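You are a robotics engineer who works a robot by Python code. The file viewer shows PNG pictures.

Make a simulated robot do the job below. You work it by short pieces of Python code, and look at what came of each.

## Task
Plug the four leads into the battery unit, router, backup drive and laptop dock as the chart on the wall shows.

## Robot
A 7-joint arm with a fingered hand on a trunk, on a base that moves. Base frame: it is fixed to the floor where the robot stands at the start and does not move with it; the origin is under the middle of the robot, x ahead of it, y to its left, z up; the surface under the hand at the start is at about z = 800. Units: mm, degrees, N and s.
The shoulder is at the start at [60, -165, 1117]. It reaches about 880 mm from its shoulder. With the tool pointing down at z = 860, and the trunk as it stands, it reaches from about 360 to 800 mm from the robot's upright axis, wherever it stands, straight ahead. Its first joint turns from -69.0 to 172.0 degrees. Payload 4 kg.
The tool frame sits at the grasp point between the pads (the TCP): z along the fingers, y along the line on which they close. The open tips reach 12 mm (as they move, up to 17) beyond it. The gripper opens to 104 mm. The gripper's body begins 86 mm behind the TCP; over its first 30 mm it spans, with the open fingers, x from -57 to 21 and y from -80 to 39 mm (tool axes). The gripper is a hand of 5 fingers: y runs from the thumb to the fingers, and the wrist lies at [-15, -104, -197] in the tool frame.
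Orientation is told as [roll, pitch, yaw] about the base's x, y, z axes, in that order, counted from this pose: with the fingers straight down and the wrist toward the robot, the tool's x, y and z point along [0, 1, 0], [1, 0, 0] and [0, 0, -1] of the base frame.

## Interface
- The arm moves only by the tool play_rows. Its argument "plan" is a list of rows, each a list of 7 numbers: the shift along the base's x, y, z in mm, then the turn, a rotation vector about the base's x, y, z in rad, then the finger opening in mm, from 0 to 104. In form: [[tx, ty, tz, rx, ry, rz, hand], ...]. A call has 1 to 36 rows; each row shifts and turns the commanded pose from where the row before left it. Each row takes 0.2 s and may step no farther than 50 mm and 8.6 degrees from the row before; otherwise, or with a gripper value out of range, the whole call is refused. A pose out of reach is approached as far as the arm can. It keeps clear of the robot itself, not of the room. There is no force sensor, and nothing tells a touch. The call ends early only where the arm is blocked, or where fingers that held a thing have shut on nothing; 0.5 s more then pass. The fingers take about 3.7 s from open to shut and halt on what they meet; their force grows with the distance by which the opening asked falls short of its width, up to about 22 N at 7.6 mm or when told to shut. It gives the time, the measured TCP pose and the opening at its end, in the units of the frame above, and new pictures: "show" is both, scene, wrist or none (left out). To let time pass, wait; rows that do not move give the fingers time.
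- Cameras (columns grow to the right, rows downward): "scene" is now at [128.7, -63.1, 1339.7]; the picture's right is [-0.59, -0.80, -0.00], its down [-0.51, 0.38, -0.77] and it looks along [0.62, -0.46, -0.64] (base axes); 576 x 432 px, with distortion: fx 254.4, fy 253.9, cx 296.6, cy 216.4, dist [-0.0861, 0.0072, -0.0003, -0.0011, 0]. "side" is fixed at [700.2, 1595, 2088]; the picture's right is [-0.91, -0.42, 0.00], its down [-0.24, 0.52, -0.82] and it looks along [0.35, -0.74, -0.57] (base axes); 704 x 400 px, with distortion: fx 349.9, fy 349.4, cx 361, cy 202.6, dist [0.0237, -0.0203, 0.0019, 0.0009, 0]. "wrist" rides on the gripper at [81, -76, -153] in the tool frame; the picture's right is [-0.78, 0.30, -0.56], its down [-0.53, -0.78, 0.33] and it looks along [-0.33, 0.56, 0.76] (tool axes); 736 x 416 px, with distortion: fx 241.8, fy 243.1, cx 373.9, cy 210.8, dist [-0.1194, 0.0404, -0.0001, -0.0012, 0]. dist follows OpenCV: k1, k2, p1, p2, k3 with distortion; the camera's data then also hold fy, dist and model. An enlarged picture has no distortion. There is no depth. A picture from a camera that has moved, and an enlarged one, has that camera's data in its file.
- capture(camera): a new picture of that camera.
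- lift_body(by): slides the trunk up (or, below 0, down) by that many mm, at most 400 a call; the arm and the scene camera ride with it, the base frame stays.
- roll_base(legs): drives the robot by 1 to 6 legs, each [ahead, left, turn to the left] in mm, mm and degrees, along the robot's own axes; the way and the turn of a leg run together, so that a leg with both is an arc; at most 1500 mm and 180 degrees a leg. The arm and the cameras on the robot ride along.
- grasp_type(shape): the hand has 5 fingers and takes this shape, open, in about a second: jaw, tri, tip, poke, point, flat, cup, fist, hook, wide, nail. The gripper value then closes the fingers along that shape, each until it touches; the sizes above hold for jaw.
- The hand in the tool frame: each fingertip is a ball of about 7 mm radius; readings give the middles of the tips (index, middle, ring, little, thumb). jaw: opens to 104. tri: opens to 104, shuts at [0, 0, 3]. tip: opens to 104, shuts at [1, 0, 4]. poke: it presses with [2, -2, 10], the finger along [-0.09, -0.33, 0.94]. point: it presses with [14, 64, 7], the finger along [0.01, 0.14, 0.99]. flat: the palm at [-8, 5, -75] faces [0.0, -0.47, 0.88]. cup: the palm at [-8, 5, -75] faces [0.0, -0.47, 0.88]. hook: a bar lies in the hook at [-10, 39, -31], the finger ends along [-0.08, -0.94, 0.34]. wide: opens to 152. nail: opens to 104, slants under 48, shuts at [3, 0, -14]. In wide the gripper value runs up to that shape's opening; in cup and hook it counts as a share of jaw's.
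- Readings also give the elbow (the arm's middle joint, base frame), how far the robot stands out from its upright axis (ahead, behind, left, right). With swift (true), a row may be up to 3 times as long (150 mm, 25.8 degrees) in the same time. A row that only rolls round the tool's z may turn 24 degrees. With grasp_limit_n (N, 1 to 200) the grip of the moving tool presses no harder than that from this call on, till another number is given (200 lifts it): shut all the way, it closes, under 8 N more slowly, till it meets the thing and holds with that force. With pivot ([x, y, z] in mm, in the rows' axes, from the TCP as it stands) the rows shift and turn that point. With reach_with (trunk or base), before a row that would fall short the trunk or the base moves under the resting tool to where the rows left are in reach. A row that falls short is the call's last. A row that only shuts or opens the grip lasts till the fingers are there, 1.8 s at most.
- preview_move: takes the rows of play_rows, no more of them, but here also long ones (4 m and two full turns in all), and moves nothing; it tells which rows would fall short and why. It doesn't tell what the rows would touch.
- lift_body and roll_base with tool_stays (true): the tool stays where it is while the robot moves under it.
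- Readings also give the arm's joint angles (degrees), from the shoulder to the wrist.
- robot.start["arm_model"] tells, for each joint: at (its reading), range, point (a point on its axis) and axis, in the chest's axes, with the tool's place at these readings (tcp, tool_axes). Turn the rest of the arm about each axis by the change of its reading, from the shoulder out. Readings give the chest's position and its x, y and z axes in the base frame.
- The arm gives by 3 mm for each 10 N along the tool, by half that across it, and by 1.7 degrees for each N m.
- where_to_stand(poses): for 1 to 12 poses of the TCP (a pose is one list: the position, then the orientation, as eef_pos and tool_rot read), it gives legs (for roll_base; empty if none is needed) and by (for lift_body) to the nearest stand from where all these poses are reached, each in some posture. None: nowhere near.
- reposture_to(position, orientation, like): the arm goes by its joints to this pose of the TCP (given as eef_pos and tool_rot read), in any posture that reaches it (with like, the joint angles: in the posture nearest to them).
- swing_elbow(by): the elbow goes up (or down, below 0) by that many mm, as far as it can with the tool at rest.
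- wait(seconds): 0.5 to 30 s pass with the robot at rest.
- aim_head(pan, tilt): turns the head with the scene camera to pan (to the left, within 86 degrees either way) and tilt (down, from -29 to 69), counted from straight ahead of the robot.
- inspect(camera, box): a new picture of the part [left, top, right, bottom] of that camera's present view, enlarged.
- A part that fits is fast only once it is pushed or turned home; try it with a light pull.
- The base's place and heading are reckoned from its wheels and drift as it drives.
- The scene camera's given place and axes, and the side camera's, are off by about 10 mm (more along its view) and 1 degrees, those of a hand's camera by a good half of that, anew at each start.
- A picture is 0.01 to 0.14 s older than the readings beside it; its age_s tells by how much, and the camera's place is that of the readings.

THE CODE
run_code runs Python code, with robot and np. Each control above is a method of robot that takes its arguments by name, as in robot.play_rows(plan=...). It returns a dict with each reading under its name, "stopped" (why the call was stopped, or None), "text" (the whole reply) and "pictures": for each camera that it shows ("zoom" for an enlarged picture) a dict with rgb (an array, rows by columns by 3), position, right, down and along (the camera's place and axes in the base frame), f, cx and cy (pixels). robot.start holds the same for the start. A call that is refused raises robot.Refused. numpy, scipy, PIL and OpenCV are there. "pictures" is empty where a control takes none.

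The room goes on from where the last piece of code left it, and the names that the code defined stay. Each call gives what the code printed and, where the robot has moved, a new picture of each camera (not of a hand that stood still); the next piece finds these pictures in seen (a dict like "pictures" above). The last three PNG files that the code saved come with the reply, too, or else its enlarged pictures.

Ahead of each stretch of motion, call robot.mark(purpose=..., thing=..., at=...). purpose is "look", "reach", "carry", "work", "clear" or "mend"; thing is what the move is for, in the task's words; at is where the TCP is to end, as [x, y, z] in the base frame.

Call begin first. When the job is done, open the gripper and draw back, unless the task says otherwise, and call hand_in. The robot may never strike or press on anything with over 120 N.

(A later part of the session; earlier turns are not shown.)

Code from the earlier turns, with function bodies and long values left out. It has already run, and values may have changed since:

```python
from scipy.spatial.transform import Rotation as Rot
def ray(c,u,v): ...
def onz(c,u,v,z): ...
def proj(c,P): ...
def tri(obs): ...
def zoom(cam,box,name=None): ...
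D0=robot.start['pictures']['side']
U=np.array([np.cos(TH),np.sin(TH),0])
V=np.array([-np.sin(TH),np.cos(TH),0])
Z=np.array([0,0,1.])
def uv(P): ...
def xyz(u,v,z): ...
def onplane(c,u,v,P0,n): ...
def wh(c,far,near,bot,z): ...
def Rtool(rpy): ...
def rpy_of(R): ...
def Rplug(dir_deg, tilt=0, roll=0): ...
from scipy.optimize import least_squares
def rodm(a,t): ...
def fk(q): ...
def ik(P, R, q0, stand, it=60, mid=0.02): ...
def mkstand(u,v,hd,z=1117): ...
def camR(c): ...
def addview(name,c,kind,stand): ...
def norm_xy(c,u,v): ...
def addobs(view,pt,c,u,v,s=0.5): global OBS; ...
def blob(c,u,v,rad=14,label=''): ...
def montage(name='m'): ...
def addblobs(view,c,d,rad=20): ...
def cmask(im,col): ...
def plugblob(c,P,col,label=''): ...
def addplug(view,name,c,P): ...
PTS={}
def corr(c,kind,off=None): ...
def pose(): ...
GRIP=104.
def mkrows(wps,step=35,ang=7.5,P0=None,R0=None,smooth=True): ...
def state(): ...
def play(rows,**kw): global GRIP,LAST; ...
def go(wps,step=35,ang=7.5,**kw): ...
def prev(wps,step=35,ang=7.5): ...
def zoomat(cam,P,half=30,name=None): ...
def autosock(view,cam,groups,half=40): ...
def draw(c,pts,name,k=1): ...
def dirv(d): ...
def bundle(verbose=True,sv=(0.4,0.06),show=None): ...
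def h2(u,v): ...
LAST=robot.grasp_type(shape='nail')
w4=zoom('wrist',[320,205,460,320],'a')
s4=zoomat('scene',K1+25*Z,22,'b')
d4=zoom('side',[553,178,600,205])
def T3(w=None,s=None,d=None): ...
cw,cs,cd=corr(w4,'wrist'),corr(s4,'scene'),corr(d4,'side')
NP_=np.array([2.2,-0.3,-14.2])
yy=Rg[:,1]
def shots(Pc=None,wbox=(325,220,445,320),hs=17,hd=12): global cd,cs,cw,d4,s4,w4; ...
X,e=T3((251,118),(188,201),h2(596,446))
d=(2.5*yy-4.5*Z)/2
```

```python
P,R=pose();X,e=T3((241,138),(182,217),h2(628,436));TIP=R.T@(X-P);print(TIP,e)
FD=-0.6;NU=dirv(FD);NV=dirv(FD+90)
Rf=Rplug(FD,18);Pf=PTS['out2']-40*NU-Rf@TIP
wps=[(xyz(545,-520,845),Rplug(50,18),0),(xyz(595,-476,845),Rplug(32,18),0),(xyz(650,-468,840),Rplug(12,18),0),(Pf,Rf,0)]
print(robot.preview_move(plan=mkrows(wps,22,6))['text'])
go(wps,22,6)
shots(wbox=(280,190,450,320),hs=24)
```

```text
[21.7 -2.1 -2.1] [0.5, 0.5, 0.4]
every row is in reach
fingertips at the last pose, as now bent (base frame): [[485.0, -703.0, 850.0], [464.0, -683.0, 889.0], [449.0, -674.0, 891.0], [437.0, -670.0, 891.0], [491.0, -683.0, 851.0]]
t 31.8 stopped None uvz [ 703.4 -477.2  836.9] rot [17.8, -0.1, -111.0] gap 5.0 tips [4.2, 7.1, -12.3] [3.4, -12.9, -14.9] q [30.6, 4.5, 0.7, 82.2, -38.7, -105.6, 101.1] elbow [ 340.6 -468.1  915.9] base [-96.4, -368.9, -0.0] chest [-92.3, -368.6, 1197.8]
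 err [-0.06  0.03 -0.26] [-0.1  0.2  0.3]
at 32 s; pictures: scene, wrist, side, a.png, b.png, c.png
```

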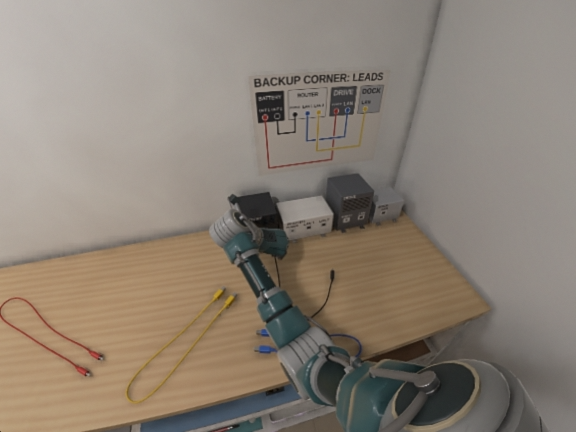

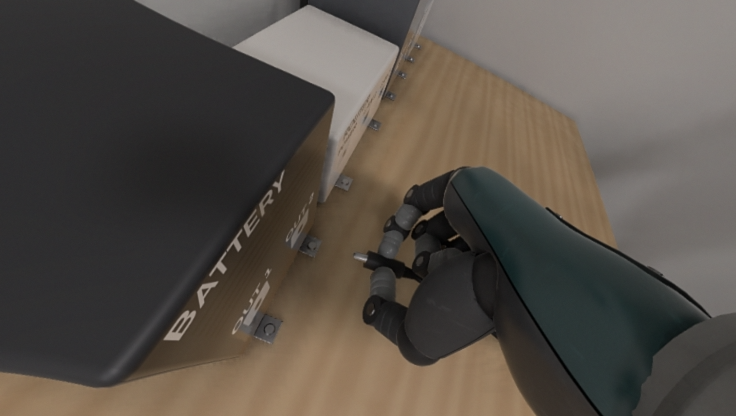

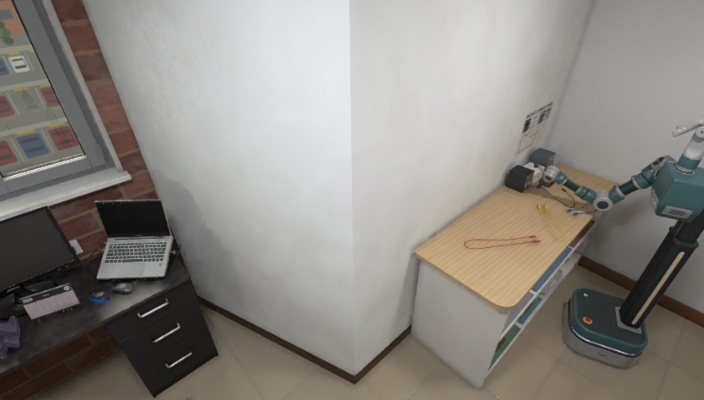

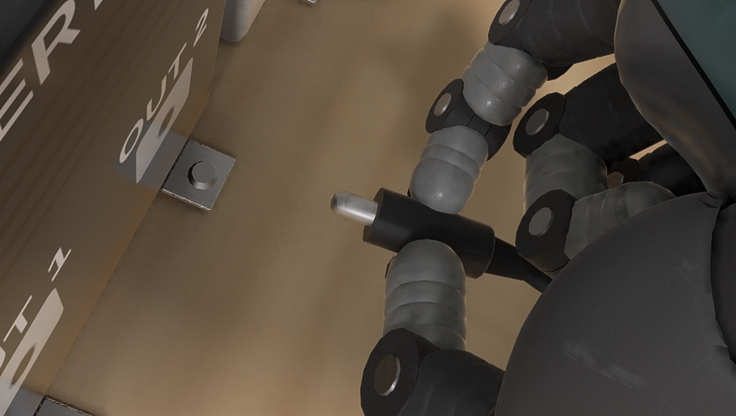

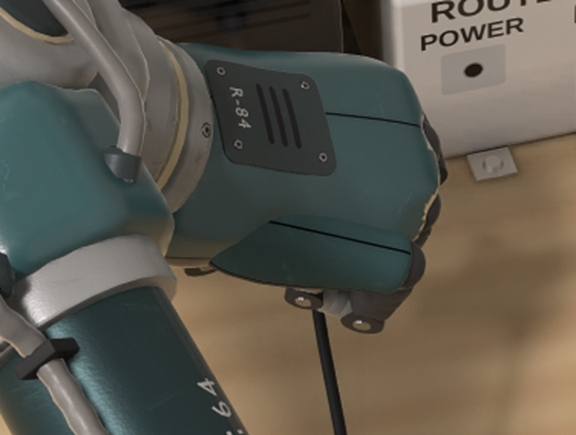

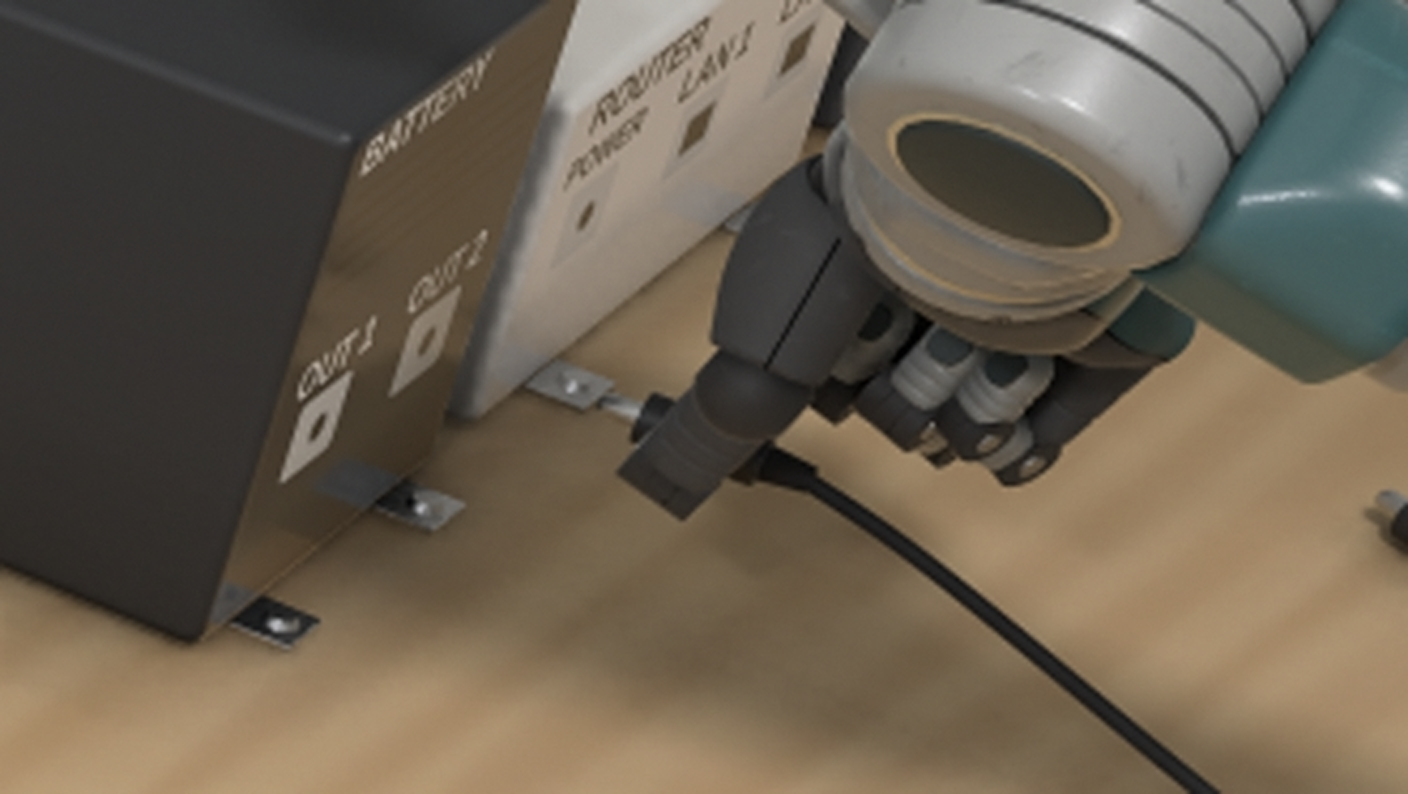

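```python
addview('W5',seen['wrist'],'wrist',1)
for n,p in dict(out1=(318,428),out2=(426,342),rpow=(586,215),lan1=(696,129),lan2=(797,49)).items():addobs('D',n,d4,*h2(*p),0.6)
addobs('W5','out2',w4,168,123,1.5);addobs('W5','out1',w4,25,366,2)
bundle(verbose=True,show=['out1','out2','rpow','lan1','lan2','dpow','dlan','dock'])
w5=zoom('wrist',[345,238,430,290]);draw(w5,[],'a',2)
```

```text
wrist [-1.73 -4.68 15.13  0.1  -0.74 -0.23] [0.75 0.81 1.18 0.1  0.09 0.14]
scene [ 8.86  4.11  5.81 -0.43  0.5   0.4 ] [1.59 1.4  1.63 0.11 0.12 0.13]
side [-1.31  1.96 18.99  0.36 -0.24 -0.16] [5.48 4.69 5.09 0.13 0.13 0.16]
stands [[0.20062906358481972, -0.41379006220120745, -0.13753096445096907]] rms 0.66 []
D [ 0.01 -0.01 -0.02 -0.   -0.    0.  ]
S0 [ 0.03 -0.1   0.09  0.01 -0.   -0.03]
S1 [-0.09  0.06 -0.11 -0.01 -0.01  0.  ]
S2 [ 0.05 -0.06  0.02 -0.    0.01  0.01]
S3 [ 0.04  0.06 -0.02  0.02 -0.01  0.01]
S4 [-0.04  0.03  0.   -0.01  0.01  0.01]
W0 [-0.03  0.1   0.11  0.   -0.01  0.03]
W1 [-0.02  0.22  0.21  0.04 -0.02 -0.06]
W2 [-0.54 -0.26 -0.5  -0.05  0.07 -0.02]
W3 [ 0.22 -0.56 -0.1   0.04 -0.    0.06]
W4 [ 0.3   0.65  0.24 -0.01 -0.04  0.01]
W5 [-0.02  0.06 -0.1   0.01  0.    0.  ]
dlan [ 760.  -800.5  845.9] [0.7 0.9 1.2] 
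dock [ 759.1 -889.3  846. ] [0.8 1.  1.3] 
dpow [ 760.6 -744.7  845.9] [0.7 0.8 1.2] 
lan1 [ 762.2 -610.   845.6] [0.5 0.5 1.1] 
lan2 [ 761.4 -661.9  845.8] [0.5 0.6 1.1] 
out1 [ 764.1 -424.4  845.4] [0.7 0.7 1. ] 
out2 [ 763.6 -476.3  845.4] [0.6 0.6 1. ] 
rpow [ 762.7 -554.2  845.6] [0.6 0.6 1. ]
at 32 s; pictures: a.png
```

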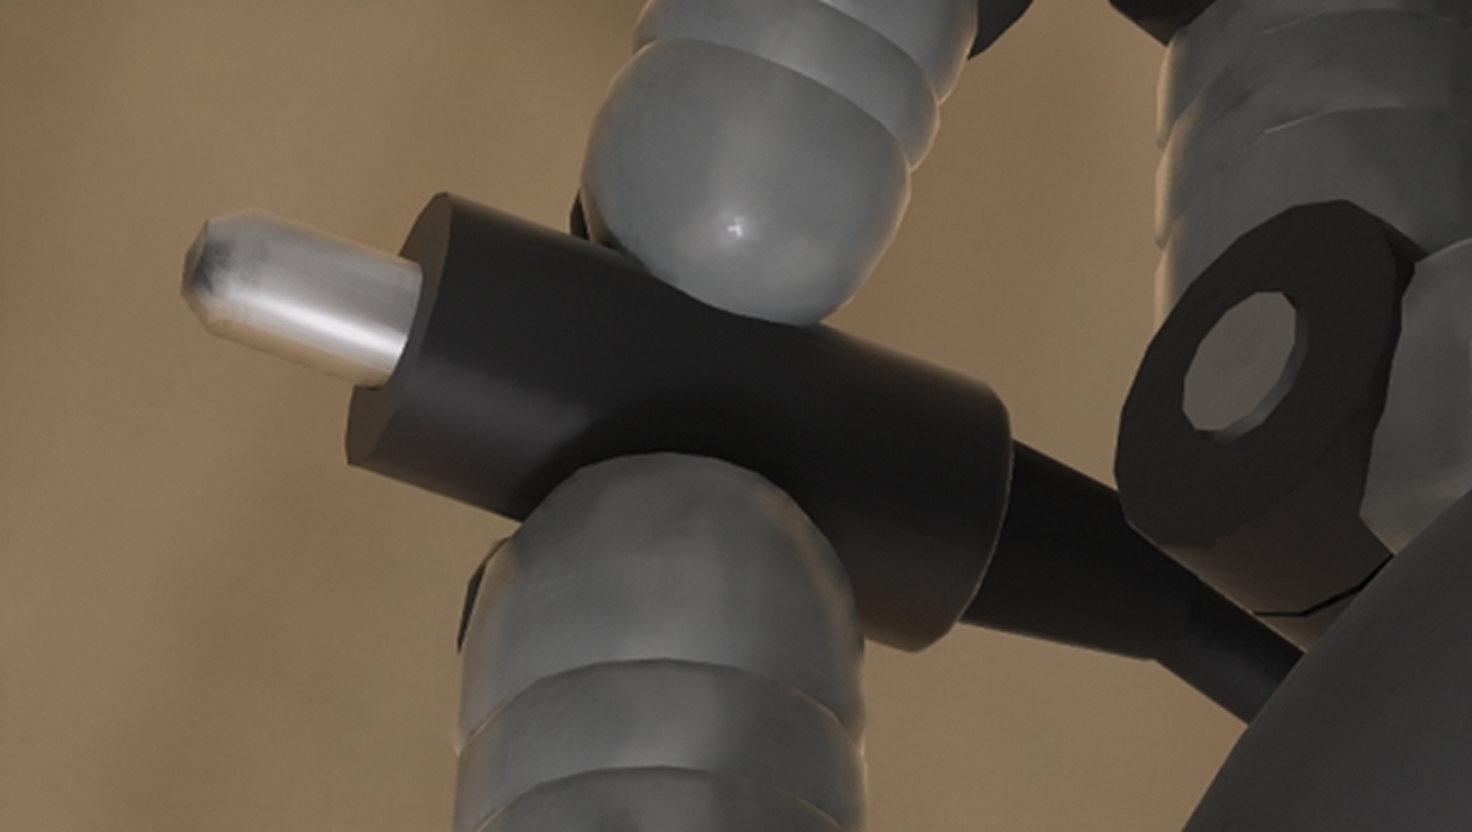

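```python
cw,cd=corr(w5,'wrist'),corr(d4,'side');P,R=pose()
def axis_of(T,E):
    a=(T-E)/np.linalg.norm(T-E);print('len %.1f dir %.1f pitch %.1f'%(np.linalg.norm(T-E),np.degrees(np.arctan2(a@V,a@U)),np.degrees(np.arcsin(a[2]))));return a
T,e=T3(h2(195,258),None,h2(604,400));print(uv(T),e,R.T@(T-P))
F,e=T3(h2(398,328),None,h2(645,416));print(uv(F),e)
E,e=T3(h2(1178,617),None,h2(812,480));print(uv(E),e)
a=axis_of(T,E)
dv=ray(cw,*h2(398,328));print('face ellipse ratio predicted',-dv@a,'seen',50/290, 'dia',np.linalg.norm(onplane(cw,*h2(448,192),F,dv)-onplane(cw,*h2(348,463),F,dv)))
print('to socket',uv(PTS['out2']-T))
```

```text
[ 724.5 -473.8  848.8] [0.4, 0.4] [23.7 -3.4 -4.8]
[ 715.5 -474.6  848.3] [0.2, 0.2]
[ 679.4 -476.4  847.7] [0.4, 0.4]
len 45.2 dir 3.2 pitch 1.3
face ellipse ratio predicted 0.16863808896802904 seen 0.1724137931034483 dia 12.034493719143034
to socket [39.1 -2.4 -3.4]
at 32 s; pictures: none, as the robot has not moved
```

```python
def alignR(a,b):
    v=np.cross(a,b);s=np.linalg.norm(v);return Rot.from_rotvec(v/s*np.arctan2(s,a@b)).as_matrix()
def target(T,a,sock,off,frac=1):
    P,R=pose();Q=Rot.from_rotvec(frac*Rot.from_matrix(alignR(a,NU)).as_rotvec()).as_matrix();return PTS[sock]-off*NU+Q@(P-T),Q@R
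Pt,Rt=target(T,a,'out2',6)
go([(Pt,Rt,0)],step=12,grasp_limit_n=14)
def shots2(wbox=(315,215,435,295),hd=9,scene=False,off=8):
    global w4,s4,d4,cw,cs,cd
    Pc=pose()[0]+pose()[1]@NP_+off*NU
    w4=zoom('wrist',wbox);draw(w4,[],'a',2)
    u,v=proj(corr(D0,'side'),Pc);d4=zoom('side',[u-hd*1.76,v-hd,u+hd*1.76,v+hd]);draw(d4,[],'c',2)
    cw,cd=corr(w4,'wrist'),corr(d4,'side')
    if scene:s4=zoomat('scene',Pc,16);draw(s4,[],'b',2);cs=corr(s4,'scene')
shots2()
```

```text
t 33.7 stopped None uvz [ 734.9 -478.5  833.1] rot [16.7, -0.1, -115.0] gap 4.7 tips [3.7, 7.9, -12.8] [3.3, -12.6, -14.4] q [37.6, 4.5, 2.1, 69.9, -39.4, -103.6, 105.2] elbow [ 369.4 -458.6  942.2] base [-96.4, -369.0, -0.0] chest [-92.0, -368.7, 1197.8]
 err [-1.17 -0.41 -0.91] [ 0.02 -0.18 -0.19]
at 34 s; pictures: scene, wrist, side, a.png, c.png
```

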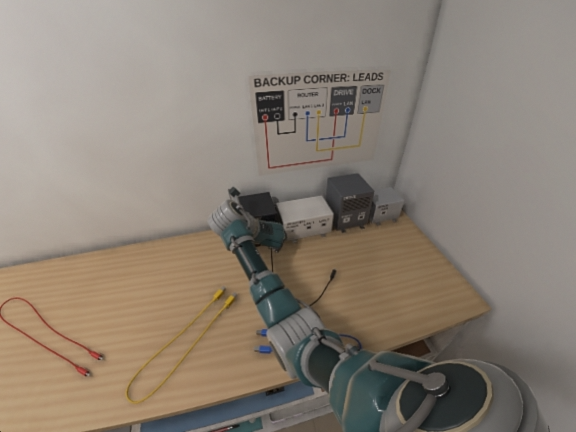

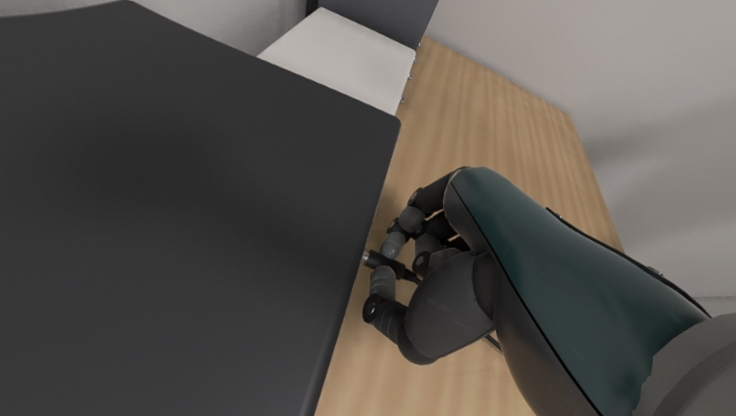

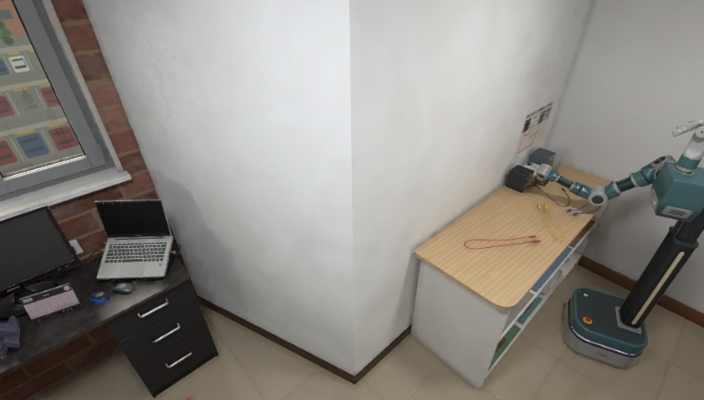

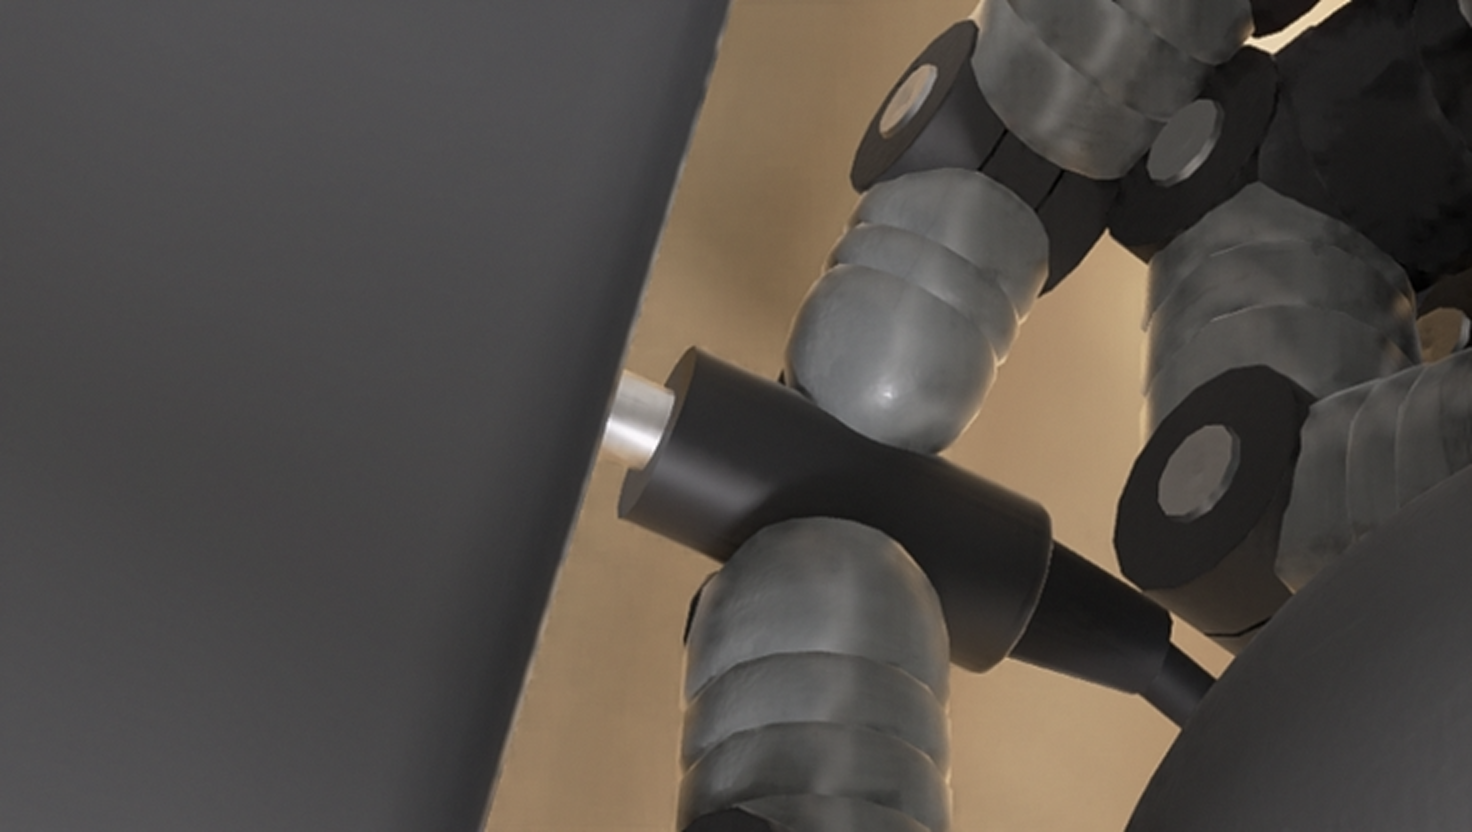

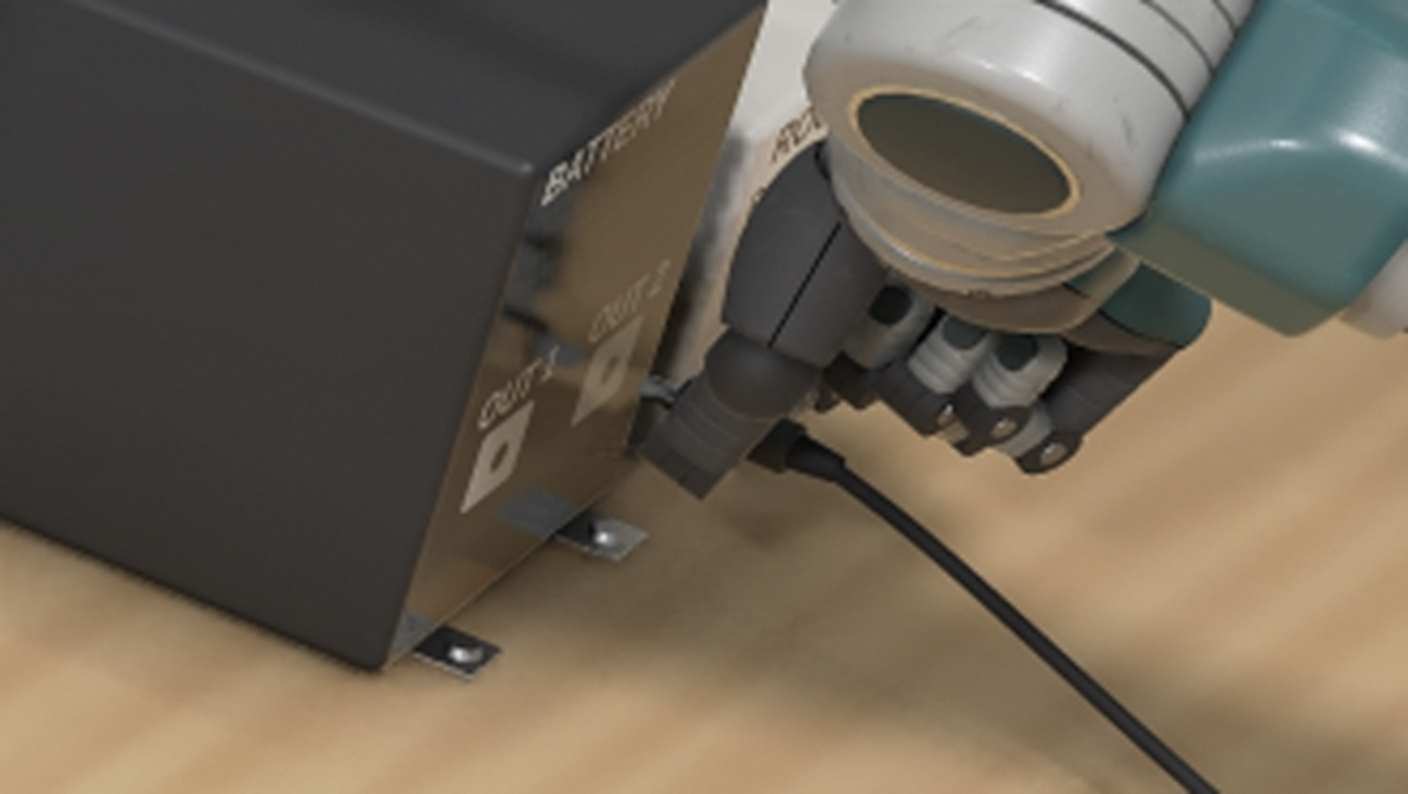

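```python
def fitaxis(obs,X0=None):
    # obs: (cam, distance behind tip, u, v, sigma px)
    P,R=pose();x0=np.r_[P+R@NP_+22*NU if X0 is None else X0,FD,0]
    def ax(x):return dirv(x[3])*np.cos(np.radians(x[4]))+Z*np.sin(np.radians(x[4]))
    def res(x):return np.concatenate([(proj(c,x[:3]-d*ax(x))-h2(u,v))/s*2 for c,d,u,v,s in obs])
    s=least_squares(res,x0);sd=np.sqrt(np.diag(np.linalg.pinv(s.jac.T@s.jac)))
    print('tip',uv(s.x[:3]),'dir,pitch',s.x[3:],'sd',sd,'res',s.fun,'in tool',R.T@(s.x[:3]-P));return s.x[:3],ax(s.x)
T,a=fitaxis([(cw,9,657,433,4),(cw,45.2,1155,657,4),(cd,45.2,838,470,2),(cd,0,641,386,3)])
print('to socket',uv(PTS['out2']-T))
```

```text
tip [ 756.5 -479.7  843.2] dir,pitch [-4.9 -0.6] sd [0.3 0.5 0.9 0.8 1.2] res [-0.3  0.2 -0.9  0.3  1.2 -0.6  0.9 -0. ] in tool [23.6 -0.5 -3.4]
to socket [7.1 3.4 2.2]
at 34 s; pictures: none, as the robot has not moved
```

```python
Pt,Rt=target(T,a,'out2',3,0.8)
go([(Pt,Rt,0)],step=4)
shots2()
```

```text
t 34.5 stopped None uvz [ 738.4 -477.   833.4] rot [16.9, -0.2, -111.7] gap 4.7 tips [3.7, 7.9, -12.8] [3.3, -12.6, -14.4] q [36.8, 4.9, 1.6, 71.4, -38.4, -102.0, 102.8] elbow [ 366.6 -460.3  939.9] base [-96.4, -369.0, -0.0] chest [-92.0, -368.7, 1197.8]
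 err [-0.67 -0.58 -1.72] [-0.11  0.32 -0.15]
at 34 s; pictures: scene, wrist, side, a.png, c.png
```

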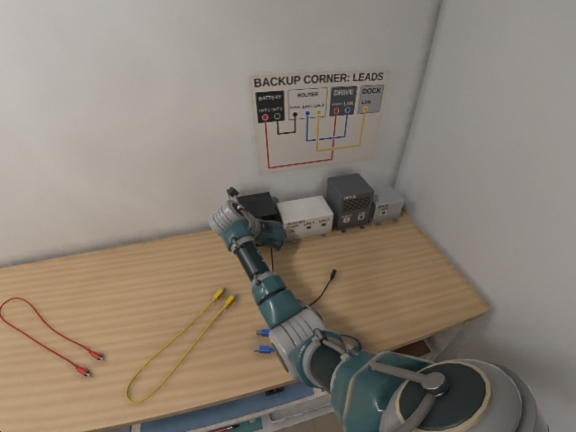

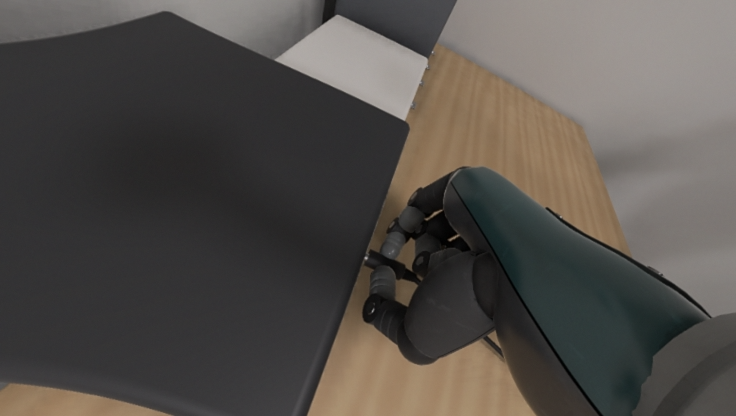

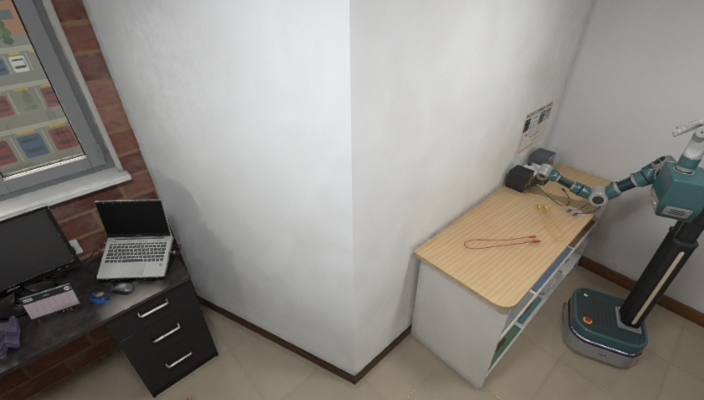

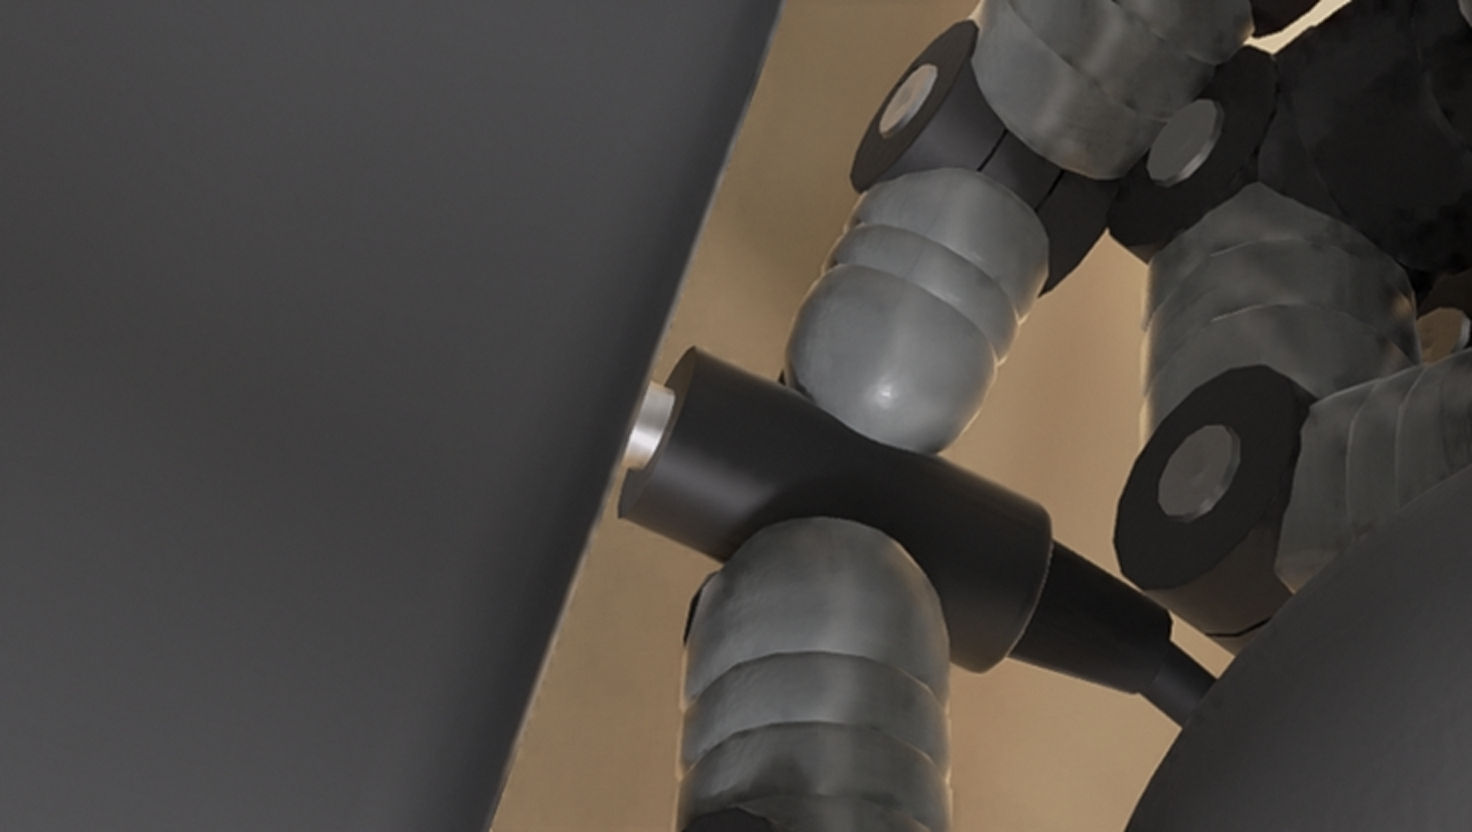

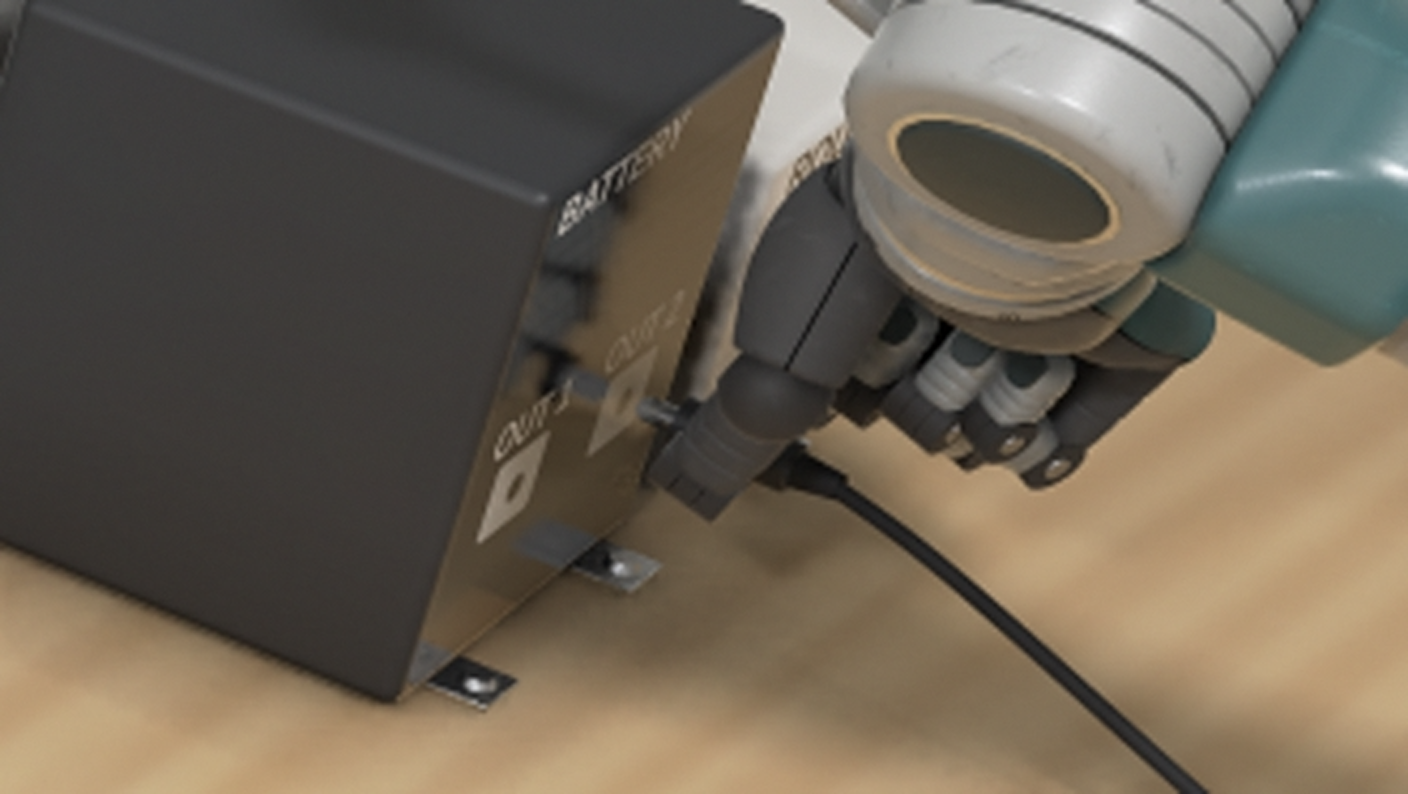

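```python
T,a=fitaxis([(cw,9,657,433,4),(cw,45.2,1155,657,4),(cd,45.2,845,488,2),(cd,0,640,407,3)])
e=PTS['out2']-T;print('to socket',uv(e))
def mv(d,g=None,n=1):return [[*map(float,np.array(d)/n),0,0,0,float(GRIP if g is None else g)]]*n
robot.mark(purpose='work',thing='black plug into battery OUT 2',at=[float(x) for x in pose()[0]+e+9*NU])
lat=e-(e@NU)*NU
play(mv(lat+0.5*NU)+mv(1*NU)+mv(2*NU)+mv(5*NU,n=2))
shots2()
```

```text
tip [ 759.5 -475.8  845.9] dir,pitch [-1.2  0.1] sd [0.3 0.5 0.9 0.9 1.3] res [ 0.2  0.1  0.1 -0.2 -0.7 -0.   0.3  0.2] in tool [23.8 -1.5 -5.8]
to socket [ 4.1 -0.5 -0.5]
t 35.7 stopped None uvz [ 744.7 -477.7  834.2] rot [16.9, -0.2, -111.7] gap 4.7 tips [3.8, 8.8, -13.5] [3.3, -12.6, -14.4] q [38.2, 5.1, 1.7, 69.0, -38.3, -101.1, 103.2] elbow [ 376.1 -460.8  943.5] base [-96.5, -368.9, -0.0] chest [-92.8, -368.5, 1197.8]
at 36 s; pictures: scene, wrist, side, a.png, c.png
```

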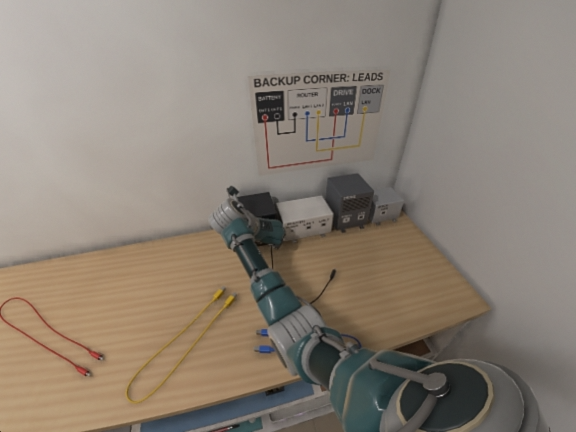

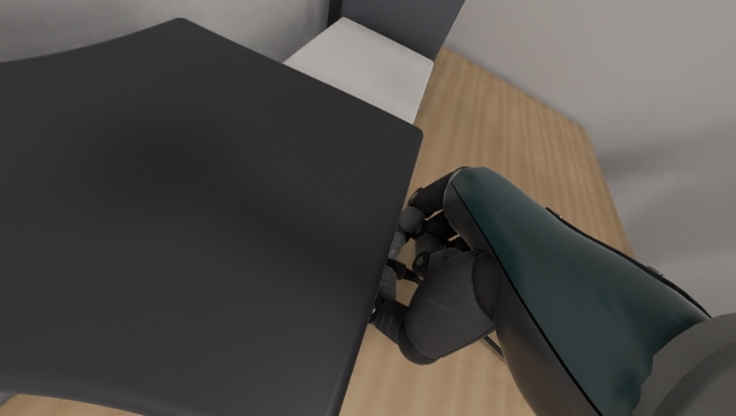

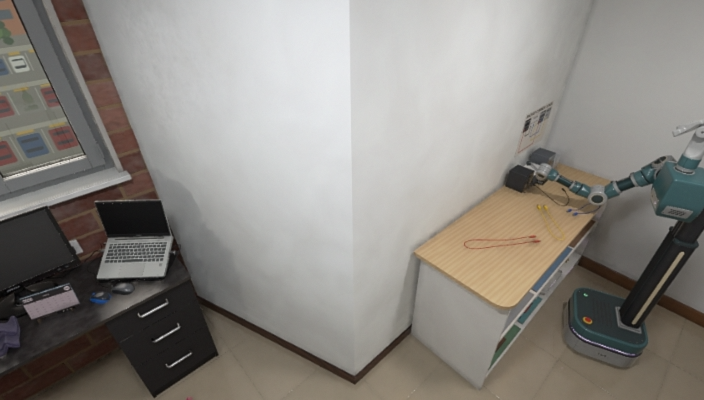

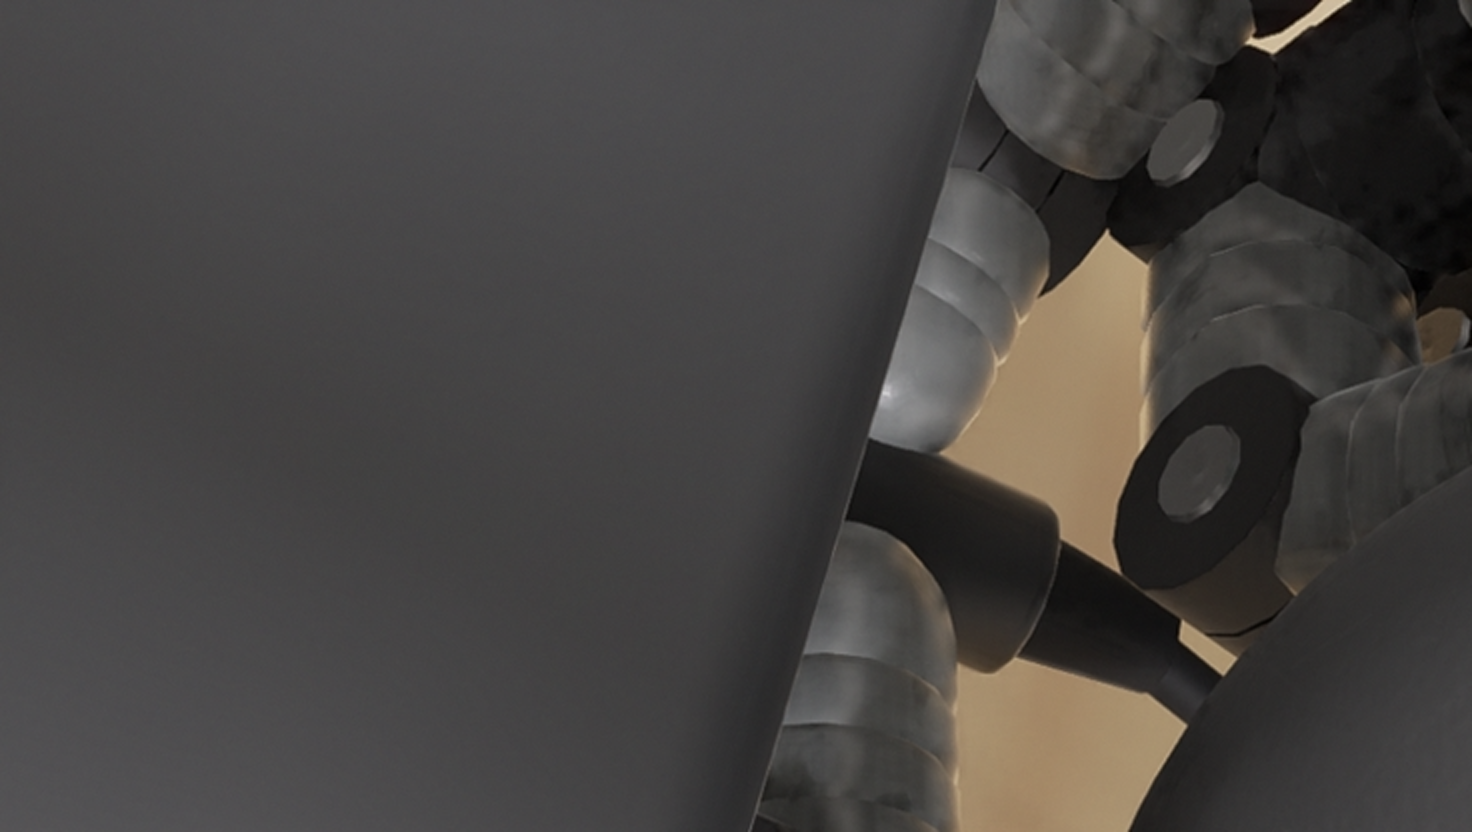

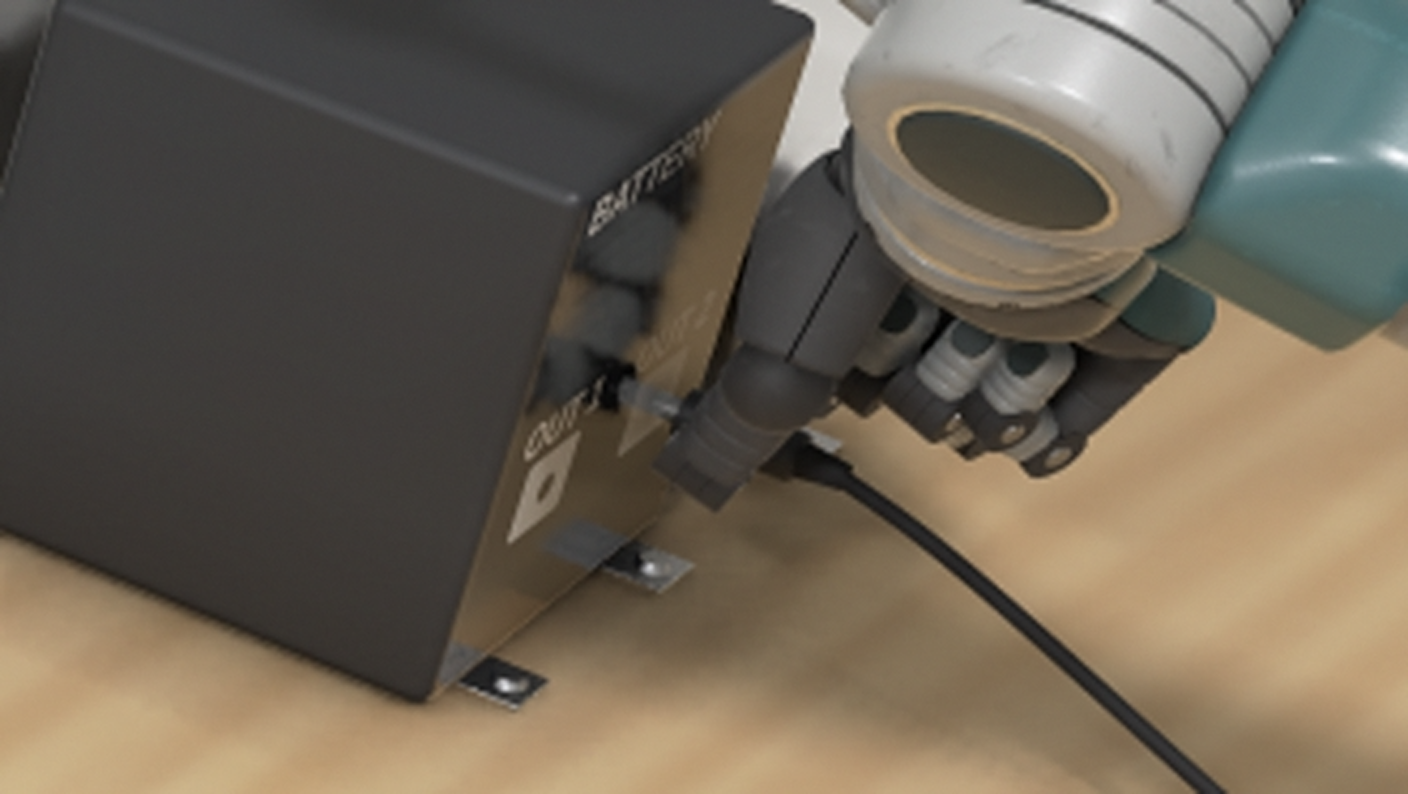

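```python
E,e=T3(h2(1164,657),None,h2(851,477));print('E',uv(E),e,'expected seated',uv(PTS['out2']-36.2*NU))
play(mv(4*NU,n=2))
shots2()
```

```text
E [ 720.1 -477.2  845.1] [0.2, 0.2] expected seated [ 727.4 -475.9  845.4]
t 36.4 stopped None uvz [ 748.8 -476.7  833.7] rot [16.9, -0.3, -111.7] gap 4.7 tips [3.8, 8.8, -13.5] [2.2, -12.2, -14.6] q [38.8, 5.1, 1.8, 67.6, -38.3, -100.6, 103.5] elbow [ 381.8 -459.   944.9] base [-96.5, -368.9, -0.0] chest [-95.3, -369.6, 1197.4]
at 37 s; pictures: scene, wrist, side, a.png, c.png
```

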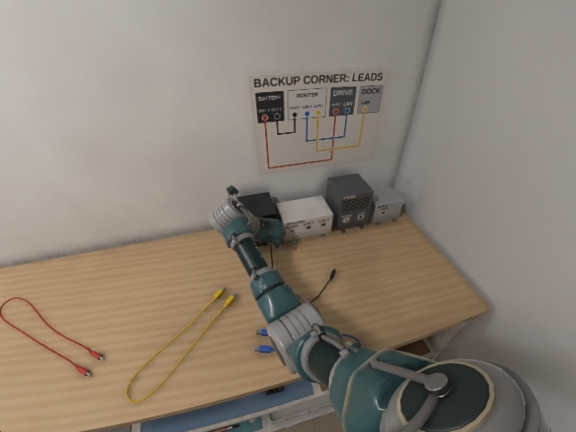

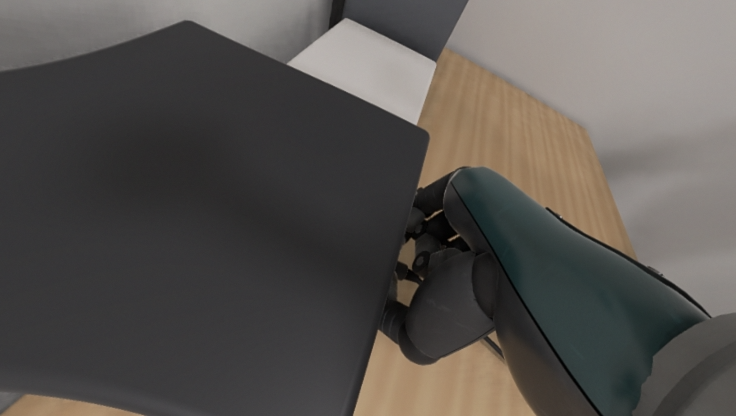

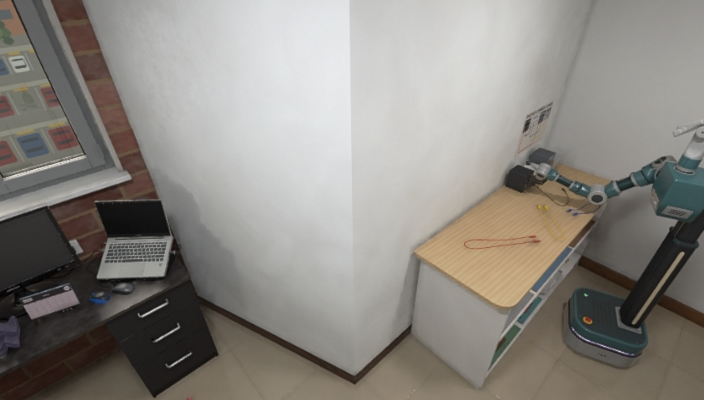

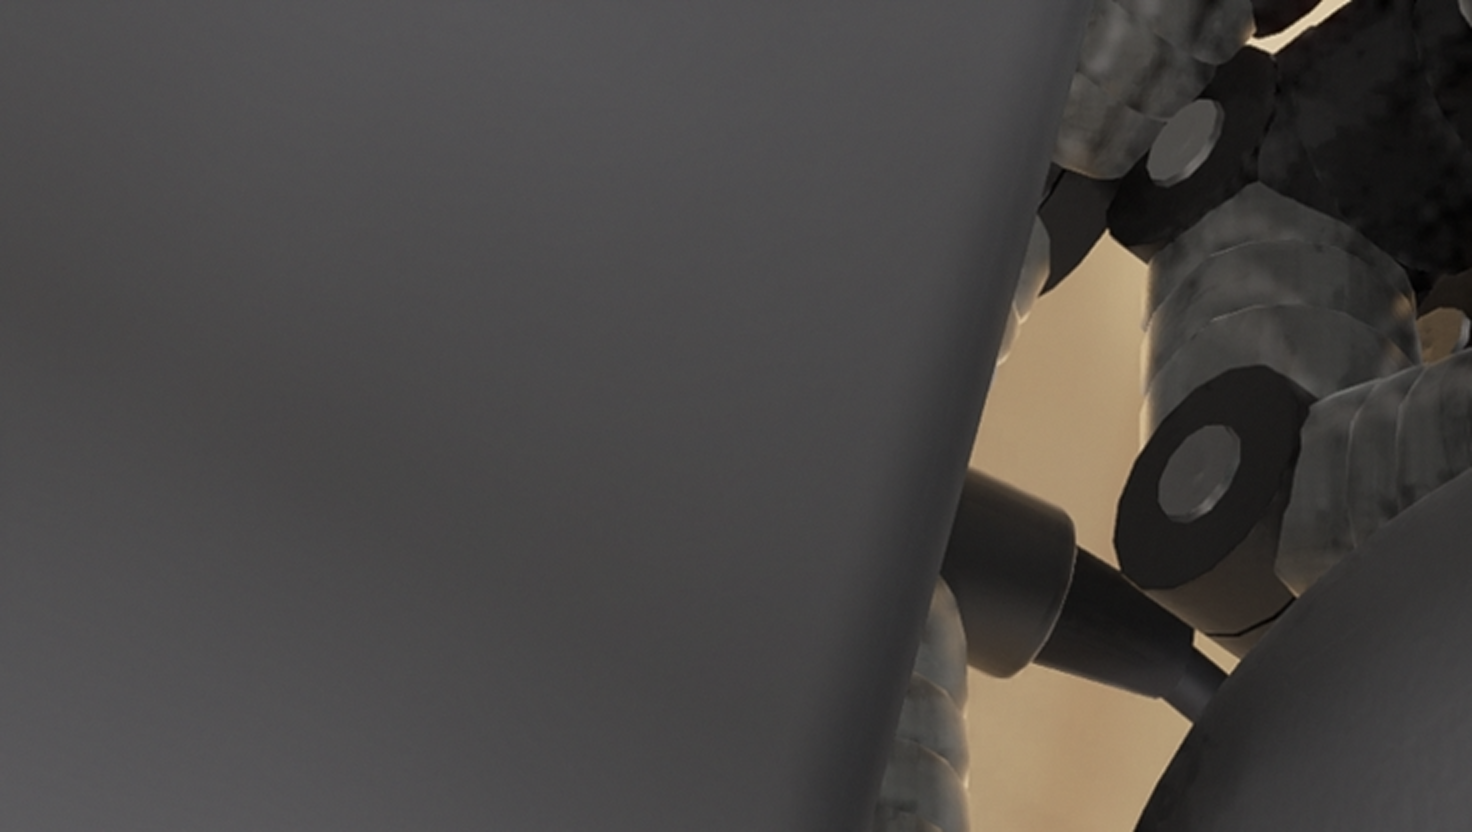

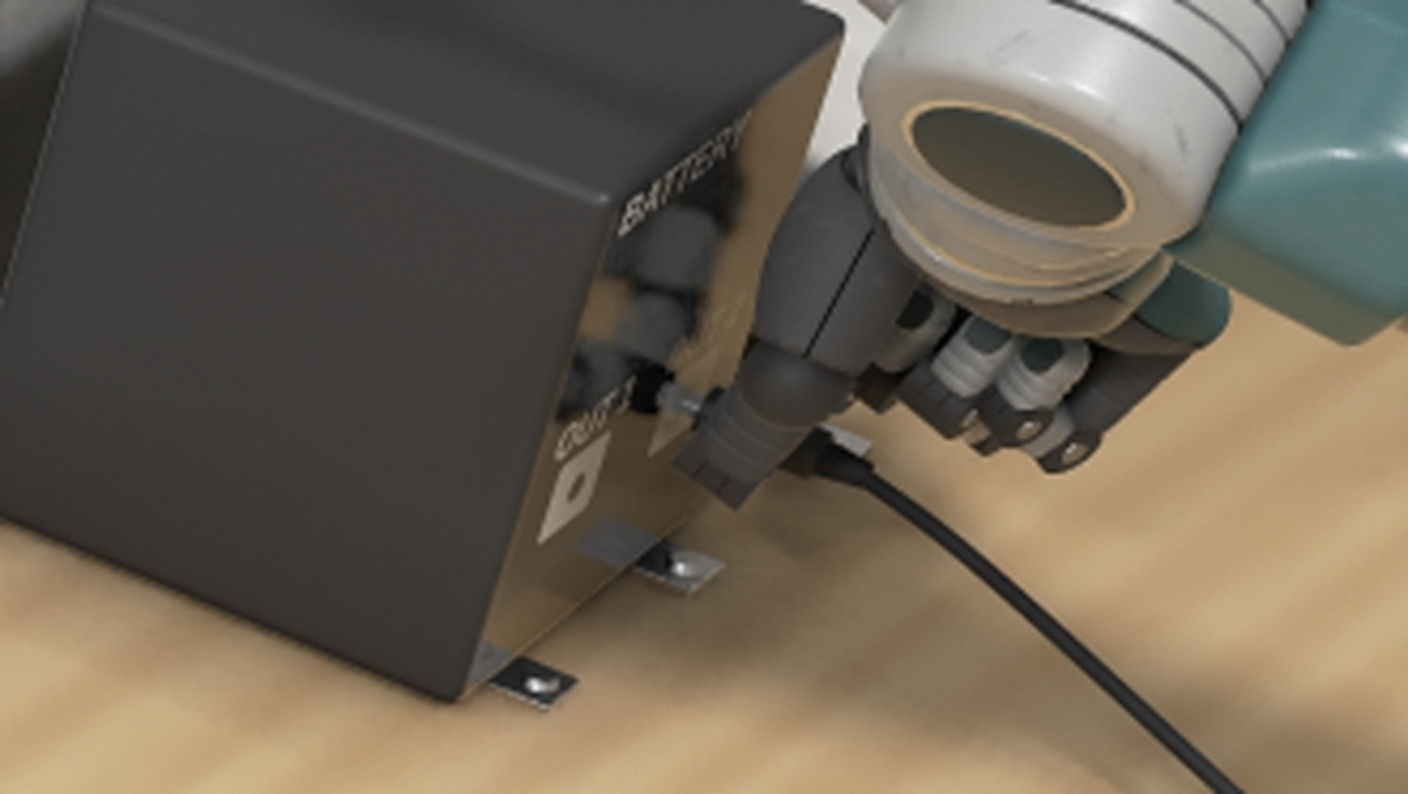

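```python
E,e=T3(h2(1178,665),None,h2(872,475));print('E',uv(E),e)
play(mv(6*NU,n=3))
shots2()
```

```text
E [ 722.7 -476.6  844.3] [0.7, 0.7]
t 37.5 stopped None uvz [ 754.4 -477.7  833.3] rot [17.0, -0.3, -111.7] gap 5.0 tips [3.8, 8.8, -13.5] [0.9, -11.2, -15.8] q [39.9, 5.3, 1.9, 65.8, -38.2, -99.8, 103.8] elbow [ 382.1 -457.   952.1] base [-96.5, -368.9, -0.0] chest [-95.1, -369.6, 1197.4]
at 37 s; pictures: scene, wrist, side, a.png, c.png
```

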